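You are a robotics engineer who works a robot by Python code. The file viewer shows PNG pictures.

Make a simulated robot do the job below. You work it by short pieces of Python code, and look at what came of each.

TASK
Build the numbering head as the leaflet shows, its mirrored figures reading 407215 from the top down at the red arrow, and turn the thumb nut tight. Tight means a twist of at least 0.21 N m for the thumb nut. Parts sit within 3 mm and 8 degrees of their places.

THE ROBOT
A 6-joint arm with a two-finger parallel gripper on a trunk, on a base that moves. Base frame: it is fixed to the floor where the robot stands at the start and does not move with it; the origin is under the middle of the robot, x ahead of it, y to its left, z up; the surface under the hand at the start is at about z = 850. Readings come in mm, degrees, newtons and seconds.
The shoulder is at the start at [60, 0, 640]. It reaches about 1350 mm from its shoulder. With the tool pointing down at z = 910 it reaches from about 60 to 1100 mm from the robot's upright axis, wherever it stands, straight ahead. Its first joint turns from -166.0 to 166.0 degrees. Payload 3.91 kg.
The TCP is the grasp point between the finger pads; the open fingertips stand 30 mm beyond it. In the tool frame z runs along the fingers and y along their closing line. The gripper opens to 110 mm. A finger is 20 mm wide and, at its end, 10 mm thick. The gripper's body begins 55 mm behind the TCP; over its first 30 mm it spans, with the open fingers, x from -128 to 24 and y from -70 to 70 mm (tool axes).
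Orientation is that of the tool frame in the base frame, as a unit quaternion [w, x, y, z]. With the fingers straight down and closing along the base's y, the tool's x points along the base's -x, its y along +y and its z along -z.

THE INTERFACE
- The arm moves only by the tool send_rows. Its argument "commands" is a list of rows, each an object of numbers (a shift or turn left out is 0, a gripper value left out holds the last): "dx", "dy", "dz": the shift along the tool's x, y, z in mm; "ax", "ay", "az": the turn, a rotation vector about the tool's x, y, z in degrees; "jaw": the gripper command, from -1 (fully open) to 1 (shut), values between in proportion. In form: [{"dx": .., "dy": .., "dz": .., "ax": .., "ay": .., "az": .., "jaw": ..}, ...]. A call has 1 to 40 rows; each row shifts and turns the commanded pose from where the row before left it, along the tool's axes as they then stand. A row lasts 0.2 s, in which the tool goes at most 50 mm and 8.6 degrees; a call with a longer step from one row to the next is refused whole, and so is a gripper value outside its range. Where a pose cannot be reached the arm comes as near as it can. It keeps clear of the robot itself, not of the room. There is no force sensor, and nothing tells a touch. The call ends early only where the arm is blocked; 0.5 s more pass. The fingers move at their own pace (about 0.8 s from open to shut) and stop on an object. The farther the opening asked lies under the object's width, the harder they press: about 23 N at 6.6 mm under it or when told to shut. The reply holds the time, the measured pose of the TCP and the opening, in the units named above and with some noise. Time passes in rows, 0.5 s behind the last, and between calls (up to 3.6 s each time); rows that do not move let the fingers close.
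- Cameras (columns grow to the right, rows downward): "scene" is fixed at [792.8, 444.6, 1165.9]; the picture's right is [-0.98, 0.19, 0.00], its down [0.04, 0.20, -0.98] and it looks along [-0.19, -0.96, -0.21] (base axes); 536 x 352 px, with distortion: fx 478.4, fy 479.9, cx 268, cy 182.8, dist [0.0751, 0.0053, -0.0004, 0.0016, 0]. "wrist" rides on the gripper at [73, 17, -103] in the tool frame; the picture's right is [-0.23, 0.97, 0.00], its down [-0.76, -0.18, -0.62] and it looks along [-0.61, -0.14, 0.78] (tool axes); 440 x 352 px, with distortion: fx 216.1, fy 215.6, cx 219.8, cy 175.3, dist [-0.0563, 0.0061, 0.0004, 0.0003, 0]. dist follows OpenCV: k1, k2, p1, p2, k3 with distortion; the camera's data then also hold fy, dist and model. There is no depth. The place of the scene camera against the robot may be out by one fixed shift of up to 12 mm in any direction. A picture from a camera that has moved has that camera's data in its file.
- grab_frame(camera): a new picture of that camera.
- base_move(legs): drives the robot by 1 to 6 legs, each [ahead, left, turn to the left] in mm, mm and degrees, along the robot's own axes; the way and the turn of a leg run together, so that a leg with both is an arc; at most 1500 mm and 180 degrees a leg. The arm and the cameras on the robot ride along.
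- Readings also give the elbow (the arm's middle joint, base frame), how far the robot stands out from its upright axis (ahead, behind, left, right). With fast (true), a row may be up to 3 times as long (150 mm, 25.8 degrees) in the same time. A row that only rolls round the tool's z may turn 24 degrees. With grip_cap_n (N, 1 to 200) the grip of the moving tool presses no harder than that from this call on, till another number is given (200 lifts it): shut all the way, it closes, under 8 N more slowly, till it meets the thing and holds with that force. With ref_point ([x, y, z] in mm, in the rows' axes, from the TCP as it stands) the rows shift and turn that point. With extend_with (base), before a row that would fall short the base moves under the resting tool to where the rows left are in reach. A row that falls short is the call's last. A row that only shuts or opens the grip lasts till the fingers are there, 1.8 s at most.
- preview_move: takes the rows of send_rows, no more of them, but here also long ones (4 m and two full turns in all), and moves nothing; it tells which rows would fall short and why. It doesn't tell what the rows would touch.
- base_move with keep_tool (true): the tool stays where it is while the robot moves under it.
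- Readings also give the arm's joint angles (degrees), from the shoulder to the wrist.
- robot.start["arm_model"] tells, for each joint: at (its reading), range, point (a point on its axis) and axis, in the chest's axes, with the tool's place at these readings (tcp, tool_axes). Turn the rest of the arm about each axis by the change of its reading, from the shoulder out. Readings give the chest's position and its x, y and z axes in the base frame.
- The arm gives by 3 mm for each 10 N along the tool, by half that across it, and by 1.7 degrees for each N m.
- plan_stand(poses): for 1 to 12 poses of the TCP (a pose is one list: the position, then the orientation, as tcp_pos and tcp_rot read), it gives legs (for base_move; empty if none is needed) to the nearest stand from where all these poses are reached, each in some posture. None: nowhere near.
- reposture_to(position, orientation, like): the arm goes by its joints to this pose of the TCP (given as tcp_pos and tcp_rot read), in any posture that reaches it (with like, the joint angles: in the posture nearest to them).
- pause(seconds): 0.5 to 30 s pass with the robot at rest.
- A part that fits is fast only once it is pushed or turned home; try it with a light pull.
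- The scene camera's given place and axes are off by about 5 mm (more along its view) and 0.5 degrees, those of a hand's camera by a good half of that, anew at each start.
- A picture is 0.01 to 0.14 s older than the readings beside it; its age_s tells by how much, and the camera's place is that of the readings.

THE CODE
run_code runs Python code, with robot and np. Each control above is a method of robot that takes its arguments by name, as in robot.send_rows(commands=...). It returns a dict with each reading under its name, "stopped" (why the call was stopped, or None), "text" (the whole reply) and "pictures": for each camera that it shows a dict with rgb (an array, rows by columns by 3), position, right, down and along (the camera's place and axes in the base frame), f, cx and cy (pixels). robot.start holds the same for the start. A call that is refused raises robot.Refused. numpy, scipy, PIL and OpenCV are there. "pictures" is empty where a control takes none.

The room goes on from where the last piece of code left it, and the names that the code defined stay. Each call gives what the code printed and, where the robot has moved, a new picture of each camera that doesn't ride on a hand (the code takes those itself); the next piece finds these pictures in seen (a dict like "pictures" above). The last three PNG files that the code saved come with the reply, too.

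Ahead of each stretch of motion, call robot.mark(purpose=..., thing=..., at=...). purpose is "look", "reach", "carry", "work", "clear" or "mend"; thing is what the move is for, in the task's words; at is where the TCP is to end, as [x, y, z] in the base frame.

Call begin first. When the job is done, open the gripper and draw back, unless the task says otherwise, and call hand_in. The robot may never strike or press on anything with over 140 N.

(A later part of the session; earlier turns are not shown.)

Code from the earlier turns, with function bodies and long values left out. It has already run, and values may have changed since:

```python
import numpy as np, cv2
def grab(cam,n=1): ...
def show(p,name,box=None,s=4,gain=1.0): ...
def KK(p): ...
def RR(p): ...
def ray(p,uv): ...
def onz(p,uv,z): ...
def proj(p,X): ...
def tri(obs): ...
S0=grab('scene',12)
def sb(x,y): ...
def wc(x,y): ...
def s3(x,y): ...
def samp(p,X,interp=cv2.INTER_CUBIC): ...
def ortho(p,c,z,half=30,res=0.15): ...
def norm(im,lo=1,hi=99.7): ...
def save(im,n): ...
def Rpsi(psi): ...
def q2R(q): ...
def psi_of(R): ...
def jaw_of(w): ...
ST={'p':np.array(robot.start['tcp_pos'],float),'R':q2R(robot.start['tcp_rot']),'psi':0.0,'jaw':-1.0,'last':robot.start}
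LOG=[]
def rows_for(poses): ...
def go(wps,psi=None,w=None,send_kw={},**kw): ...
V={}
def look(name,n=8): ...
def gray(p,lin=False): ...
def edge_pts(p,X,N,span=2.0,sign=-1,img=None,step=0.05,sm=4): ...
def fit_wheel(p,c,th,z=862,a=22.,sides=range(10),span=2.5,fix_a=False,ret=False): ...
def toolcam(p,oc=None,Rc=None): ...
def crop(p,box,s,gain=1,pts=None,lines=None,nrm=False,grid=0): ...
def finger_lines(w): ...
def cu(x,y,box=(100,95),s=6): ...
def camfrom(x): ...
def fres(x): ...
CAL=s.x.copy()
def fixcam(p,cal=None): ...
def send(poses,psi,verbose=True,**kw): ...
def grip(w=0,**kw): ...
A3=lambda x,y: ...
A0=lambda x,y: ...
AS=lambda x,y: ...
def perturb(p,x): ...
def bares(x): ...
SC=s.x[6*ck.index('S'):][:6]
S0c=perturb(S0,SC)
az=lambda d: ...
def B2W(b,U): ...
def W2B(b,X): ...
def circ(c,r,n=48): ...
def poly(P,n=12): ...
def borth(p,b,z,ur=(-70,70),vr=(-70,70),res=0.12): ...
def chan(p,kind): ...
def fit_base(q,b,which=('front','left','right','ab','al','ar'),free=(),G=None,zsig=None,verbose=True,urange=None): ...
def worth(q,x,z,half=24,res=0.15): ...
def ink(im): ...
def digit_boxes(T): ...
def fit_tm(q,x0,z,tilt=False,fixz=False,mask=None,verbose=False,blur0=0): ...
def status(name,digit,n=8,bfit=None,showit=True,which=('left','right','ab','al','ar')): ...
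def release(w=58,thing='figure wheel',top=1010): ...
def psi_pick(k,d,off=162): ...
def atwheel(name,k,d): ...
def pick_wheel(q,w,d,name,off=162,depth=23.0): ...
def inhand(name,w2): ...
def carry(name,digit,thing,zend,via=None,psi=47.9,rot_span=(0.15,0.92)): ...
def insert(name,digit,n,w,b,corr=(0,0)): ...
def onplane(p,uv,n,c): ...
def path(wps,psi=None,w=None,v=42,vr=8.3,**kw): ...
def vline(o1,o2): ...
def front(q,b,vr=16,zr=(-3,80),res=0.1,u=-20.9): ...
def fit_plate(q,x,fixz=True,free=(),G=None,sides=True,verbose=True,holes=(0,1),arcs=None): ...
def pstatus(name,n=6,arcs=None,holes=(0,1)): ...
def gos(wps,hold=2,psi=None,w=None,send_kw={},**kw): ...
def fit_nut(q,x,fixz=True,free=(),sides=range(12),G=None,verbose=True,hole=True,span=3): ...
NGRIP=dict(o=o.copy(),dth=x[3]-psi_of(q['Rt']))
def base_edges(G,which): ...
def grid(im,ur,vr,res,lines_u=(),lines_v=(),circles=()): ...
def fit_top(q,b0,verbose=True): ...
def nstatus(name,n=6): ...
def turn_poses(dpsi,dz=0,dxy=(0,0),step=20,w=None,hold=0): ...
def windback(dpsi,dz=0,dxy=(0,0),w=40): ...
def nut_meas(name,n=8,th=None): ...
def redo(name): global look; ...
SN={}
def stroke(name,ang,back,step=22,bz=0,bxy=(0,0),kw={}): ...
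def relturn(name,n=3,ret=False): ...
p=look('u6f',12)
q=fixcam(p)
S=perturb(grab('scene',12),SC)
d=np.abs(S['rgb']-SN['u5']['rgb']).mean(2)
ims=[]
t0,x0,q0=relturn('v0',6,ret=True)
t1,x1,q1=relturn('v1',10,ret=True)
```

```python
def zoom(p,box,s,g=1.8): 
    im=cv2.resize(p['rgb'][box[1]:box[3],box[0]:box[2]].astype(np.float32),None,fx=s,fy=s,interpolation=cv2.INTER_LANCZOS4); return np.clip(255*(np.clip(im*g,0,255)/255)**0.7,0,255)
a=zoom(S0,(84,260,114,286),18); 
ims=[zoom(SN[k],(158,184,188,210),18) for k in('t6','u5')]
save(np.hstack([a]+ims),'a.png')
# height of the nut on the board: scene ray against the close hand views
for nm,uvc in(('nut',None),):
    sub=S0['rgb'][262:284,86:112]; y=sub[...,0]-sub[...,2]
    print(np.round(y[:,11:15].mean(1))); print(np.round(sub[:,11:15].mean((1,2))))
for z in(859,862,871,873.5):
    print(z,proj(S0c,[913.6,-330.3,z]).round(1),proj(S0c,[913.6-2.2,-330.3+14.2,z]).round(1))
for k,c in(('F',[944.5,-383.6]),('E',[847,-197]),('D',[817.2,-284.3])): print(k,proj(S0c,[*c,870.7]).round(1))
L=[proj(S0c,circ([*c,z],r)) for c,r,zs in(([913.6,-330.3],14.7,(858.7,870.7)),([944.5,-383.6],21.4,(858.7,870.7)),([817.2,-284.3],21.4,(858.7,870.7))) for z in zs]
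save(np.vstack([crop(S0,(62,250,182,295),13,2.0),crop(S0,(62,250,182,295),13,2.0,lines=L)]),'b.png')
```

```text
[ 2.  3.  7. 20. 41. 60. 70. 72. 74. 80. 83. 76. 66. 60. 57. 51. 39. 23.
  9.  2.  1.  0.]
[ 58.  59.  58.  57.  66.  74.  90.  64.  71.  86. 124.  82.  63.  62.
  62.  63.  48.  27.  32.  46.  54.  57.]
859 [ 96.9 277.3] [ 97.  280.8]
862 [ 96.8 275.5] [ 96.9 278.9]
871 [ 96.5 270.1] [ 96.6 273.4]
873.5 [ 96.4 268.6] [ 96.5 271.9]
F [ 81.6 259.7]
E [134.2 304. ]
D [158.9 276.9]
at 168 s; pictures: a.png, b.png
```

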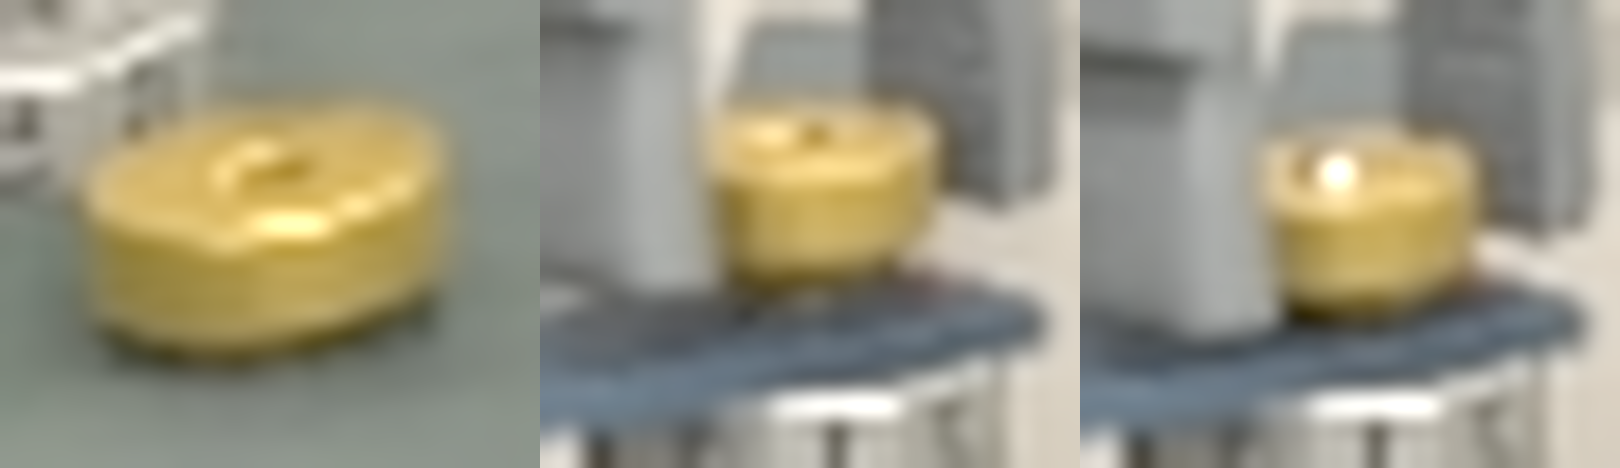

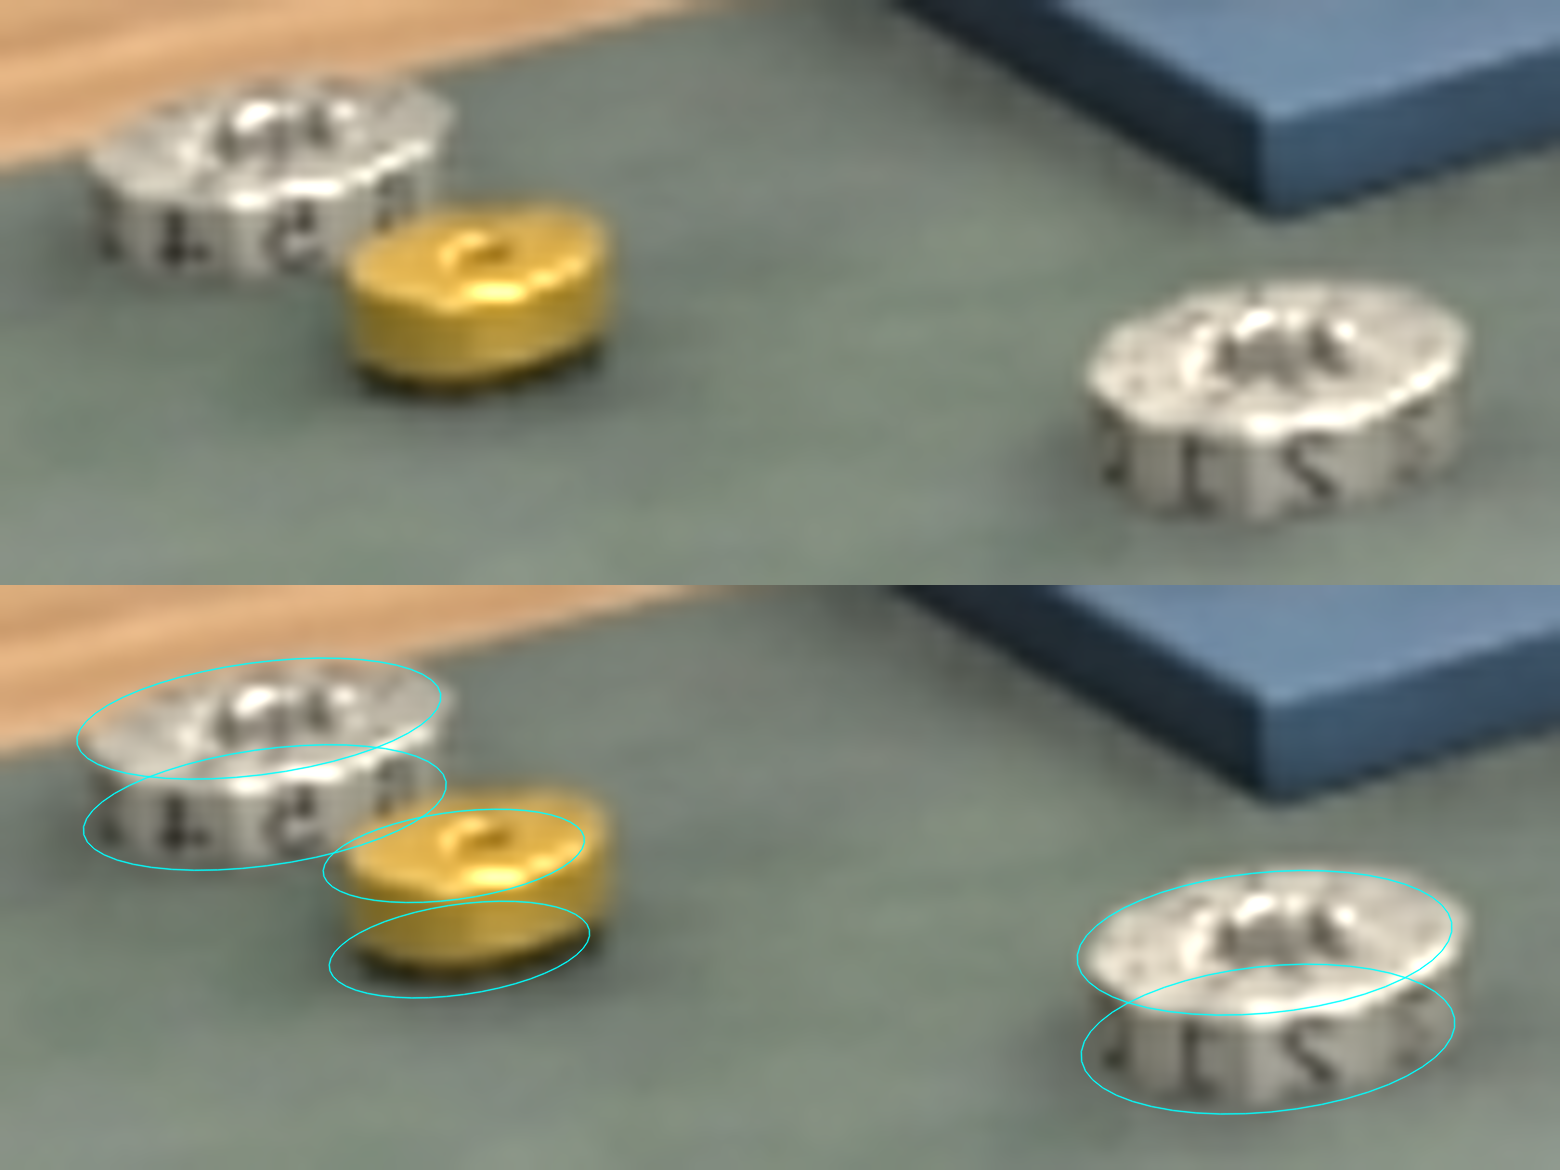

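```python
r=go([[ST['p'][0],ST['p'][1],1060],[745,-385,1115]],w=110,blend=30,jaw_span=(0.2,0.9))
S=perturb(grab('scene',14),SC); SN['end']=S
save(np.hstack([zoom(S,(138,180,208,258),12,1.6),zoom(S,(158,184,188,210),36,1.6)[:,60:900]]),'a.png')
p=look('end',8); show(p,'b.png',None,3,1.4)
d=np.abs(S['rgb']-S0['rgb']).mean(2); show(np.dstack([d]*3)*4,'c.png',None,2.5)
```

```text
t 170.2 stop None cmd [ 745. -385. 1115.] -172.1 err [-2.1  2.3  0. ] rot err [-0.11 -0.12 -0.1 ] w 109.6 J [29.3, 19.9, 0.0, 59.8, 0.0, 99.9, 142.9]
   chest [62.6, -1.1, 639.5] [0.0042, -0.0018, 1.0]
at 170 s; pictures: scene, a.png, b.png, c.png
```

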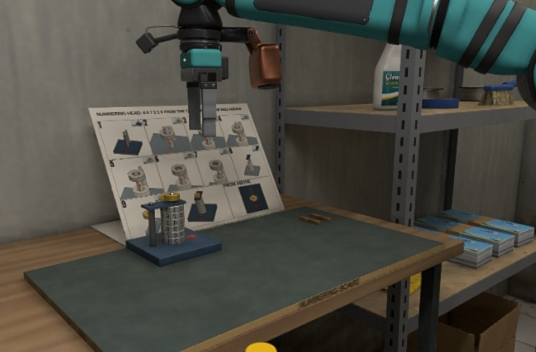

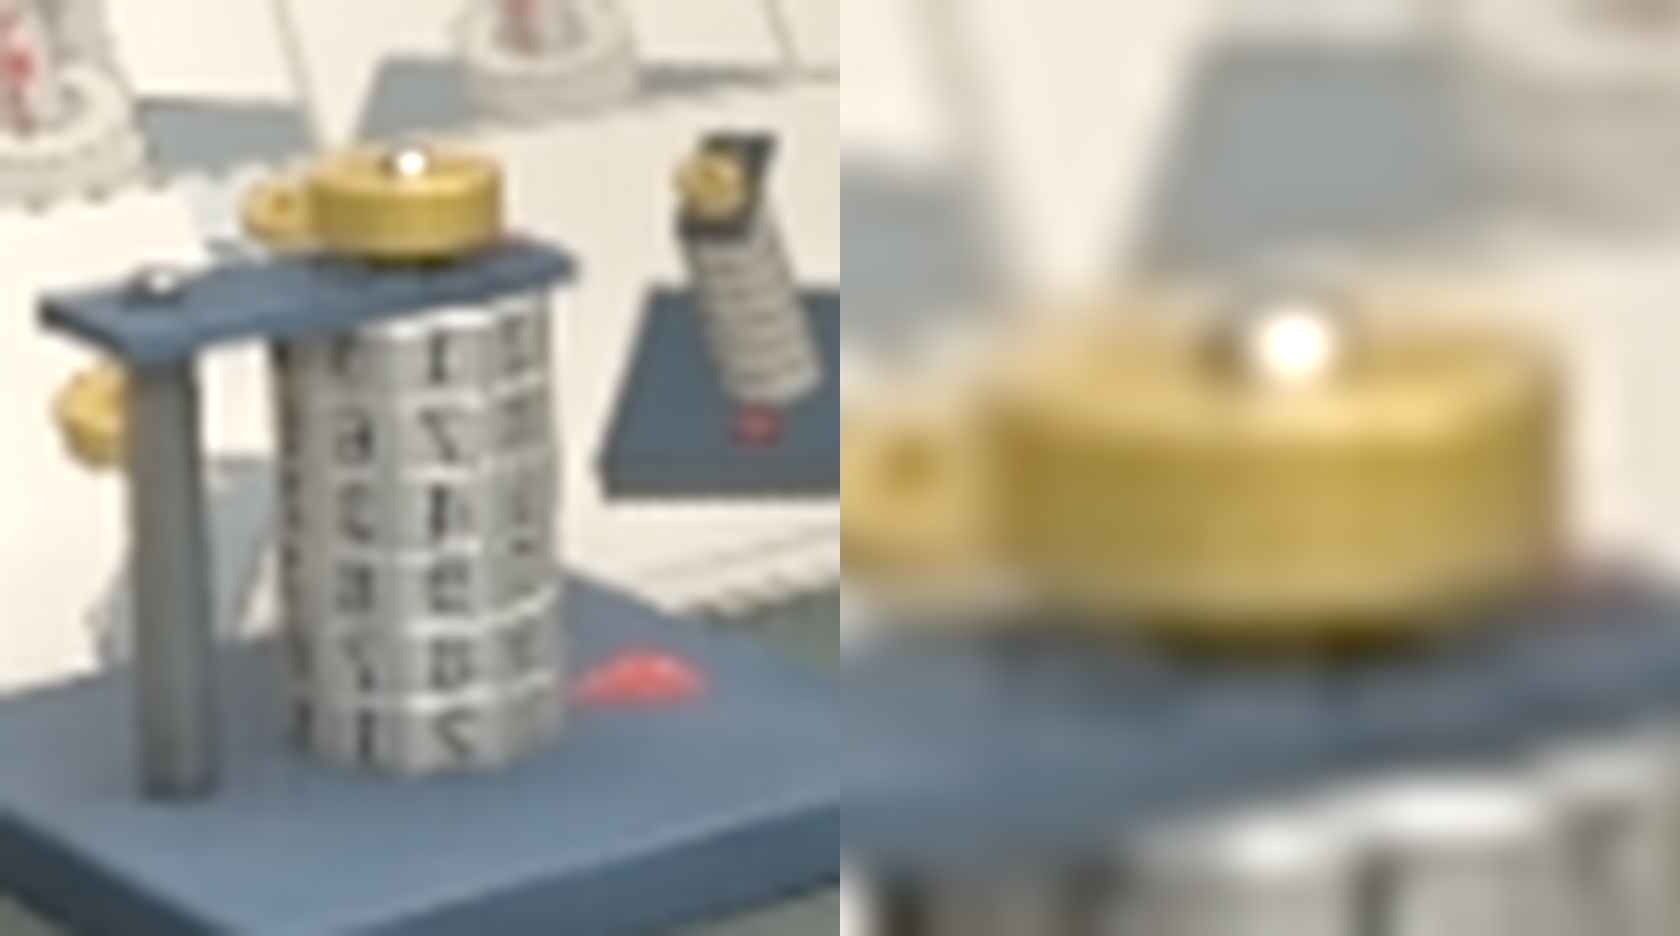

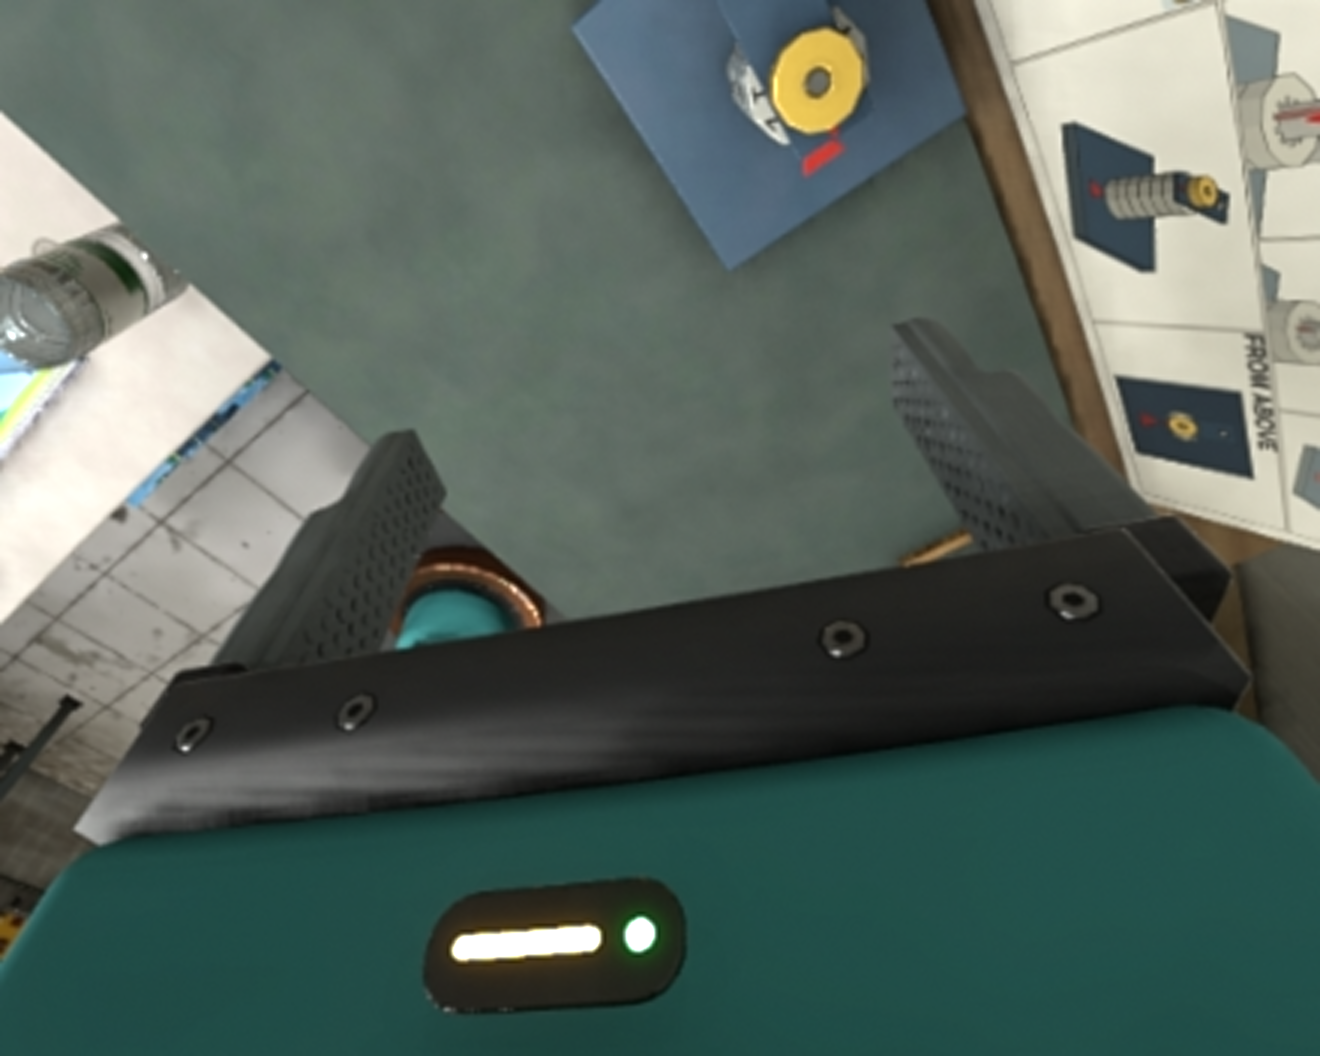

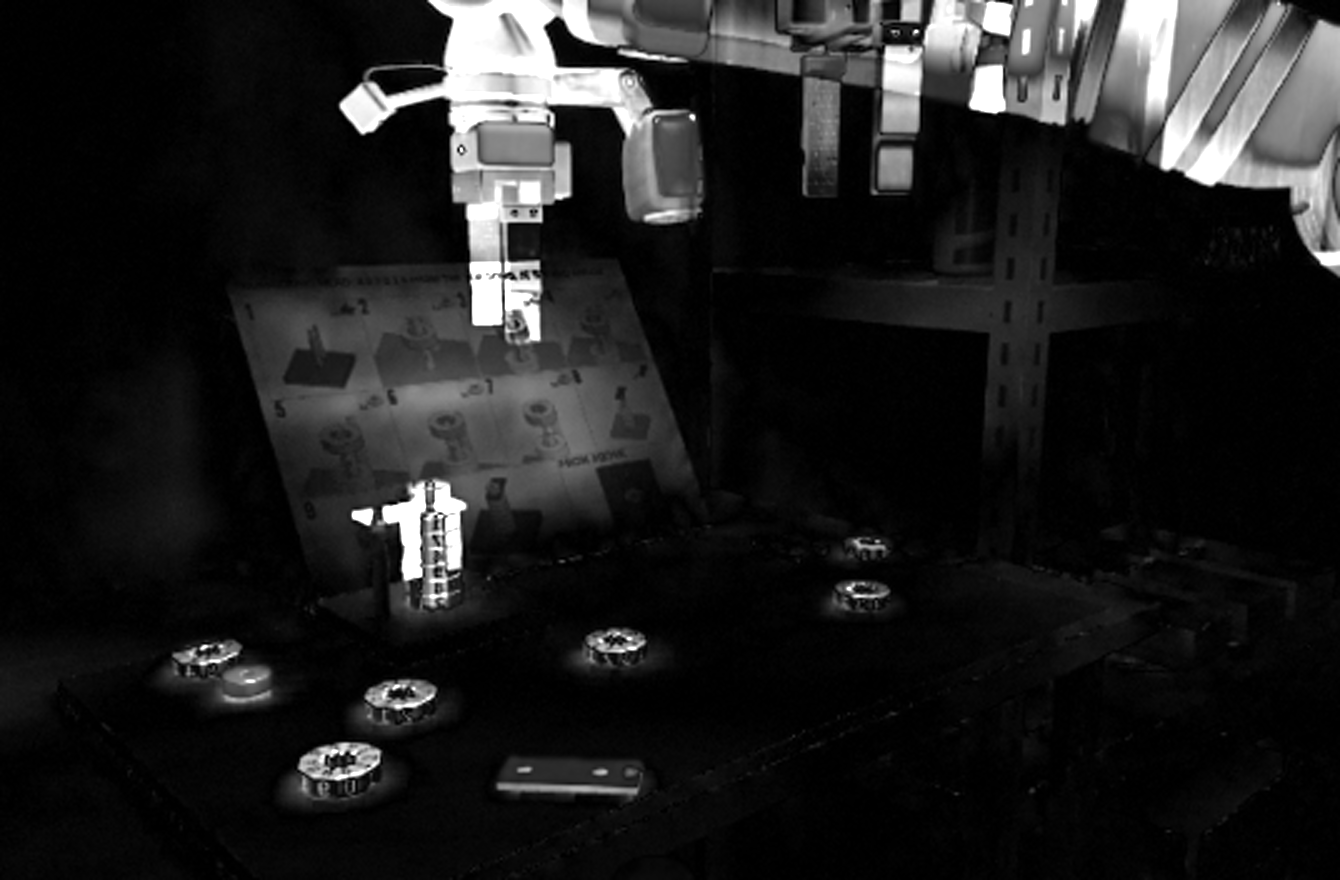

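Request:
hand_in()

```text
Handed in.
```

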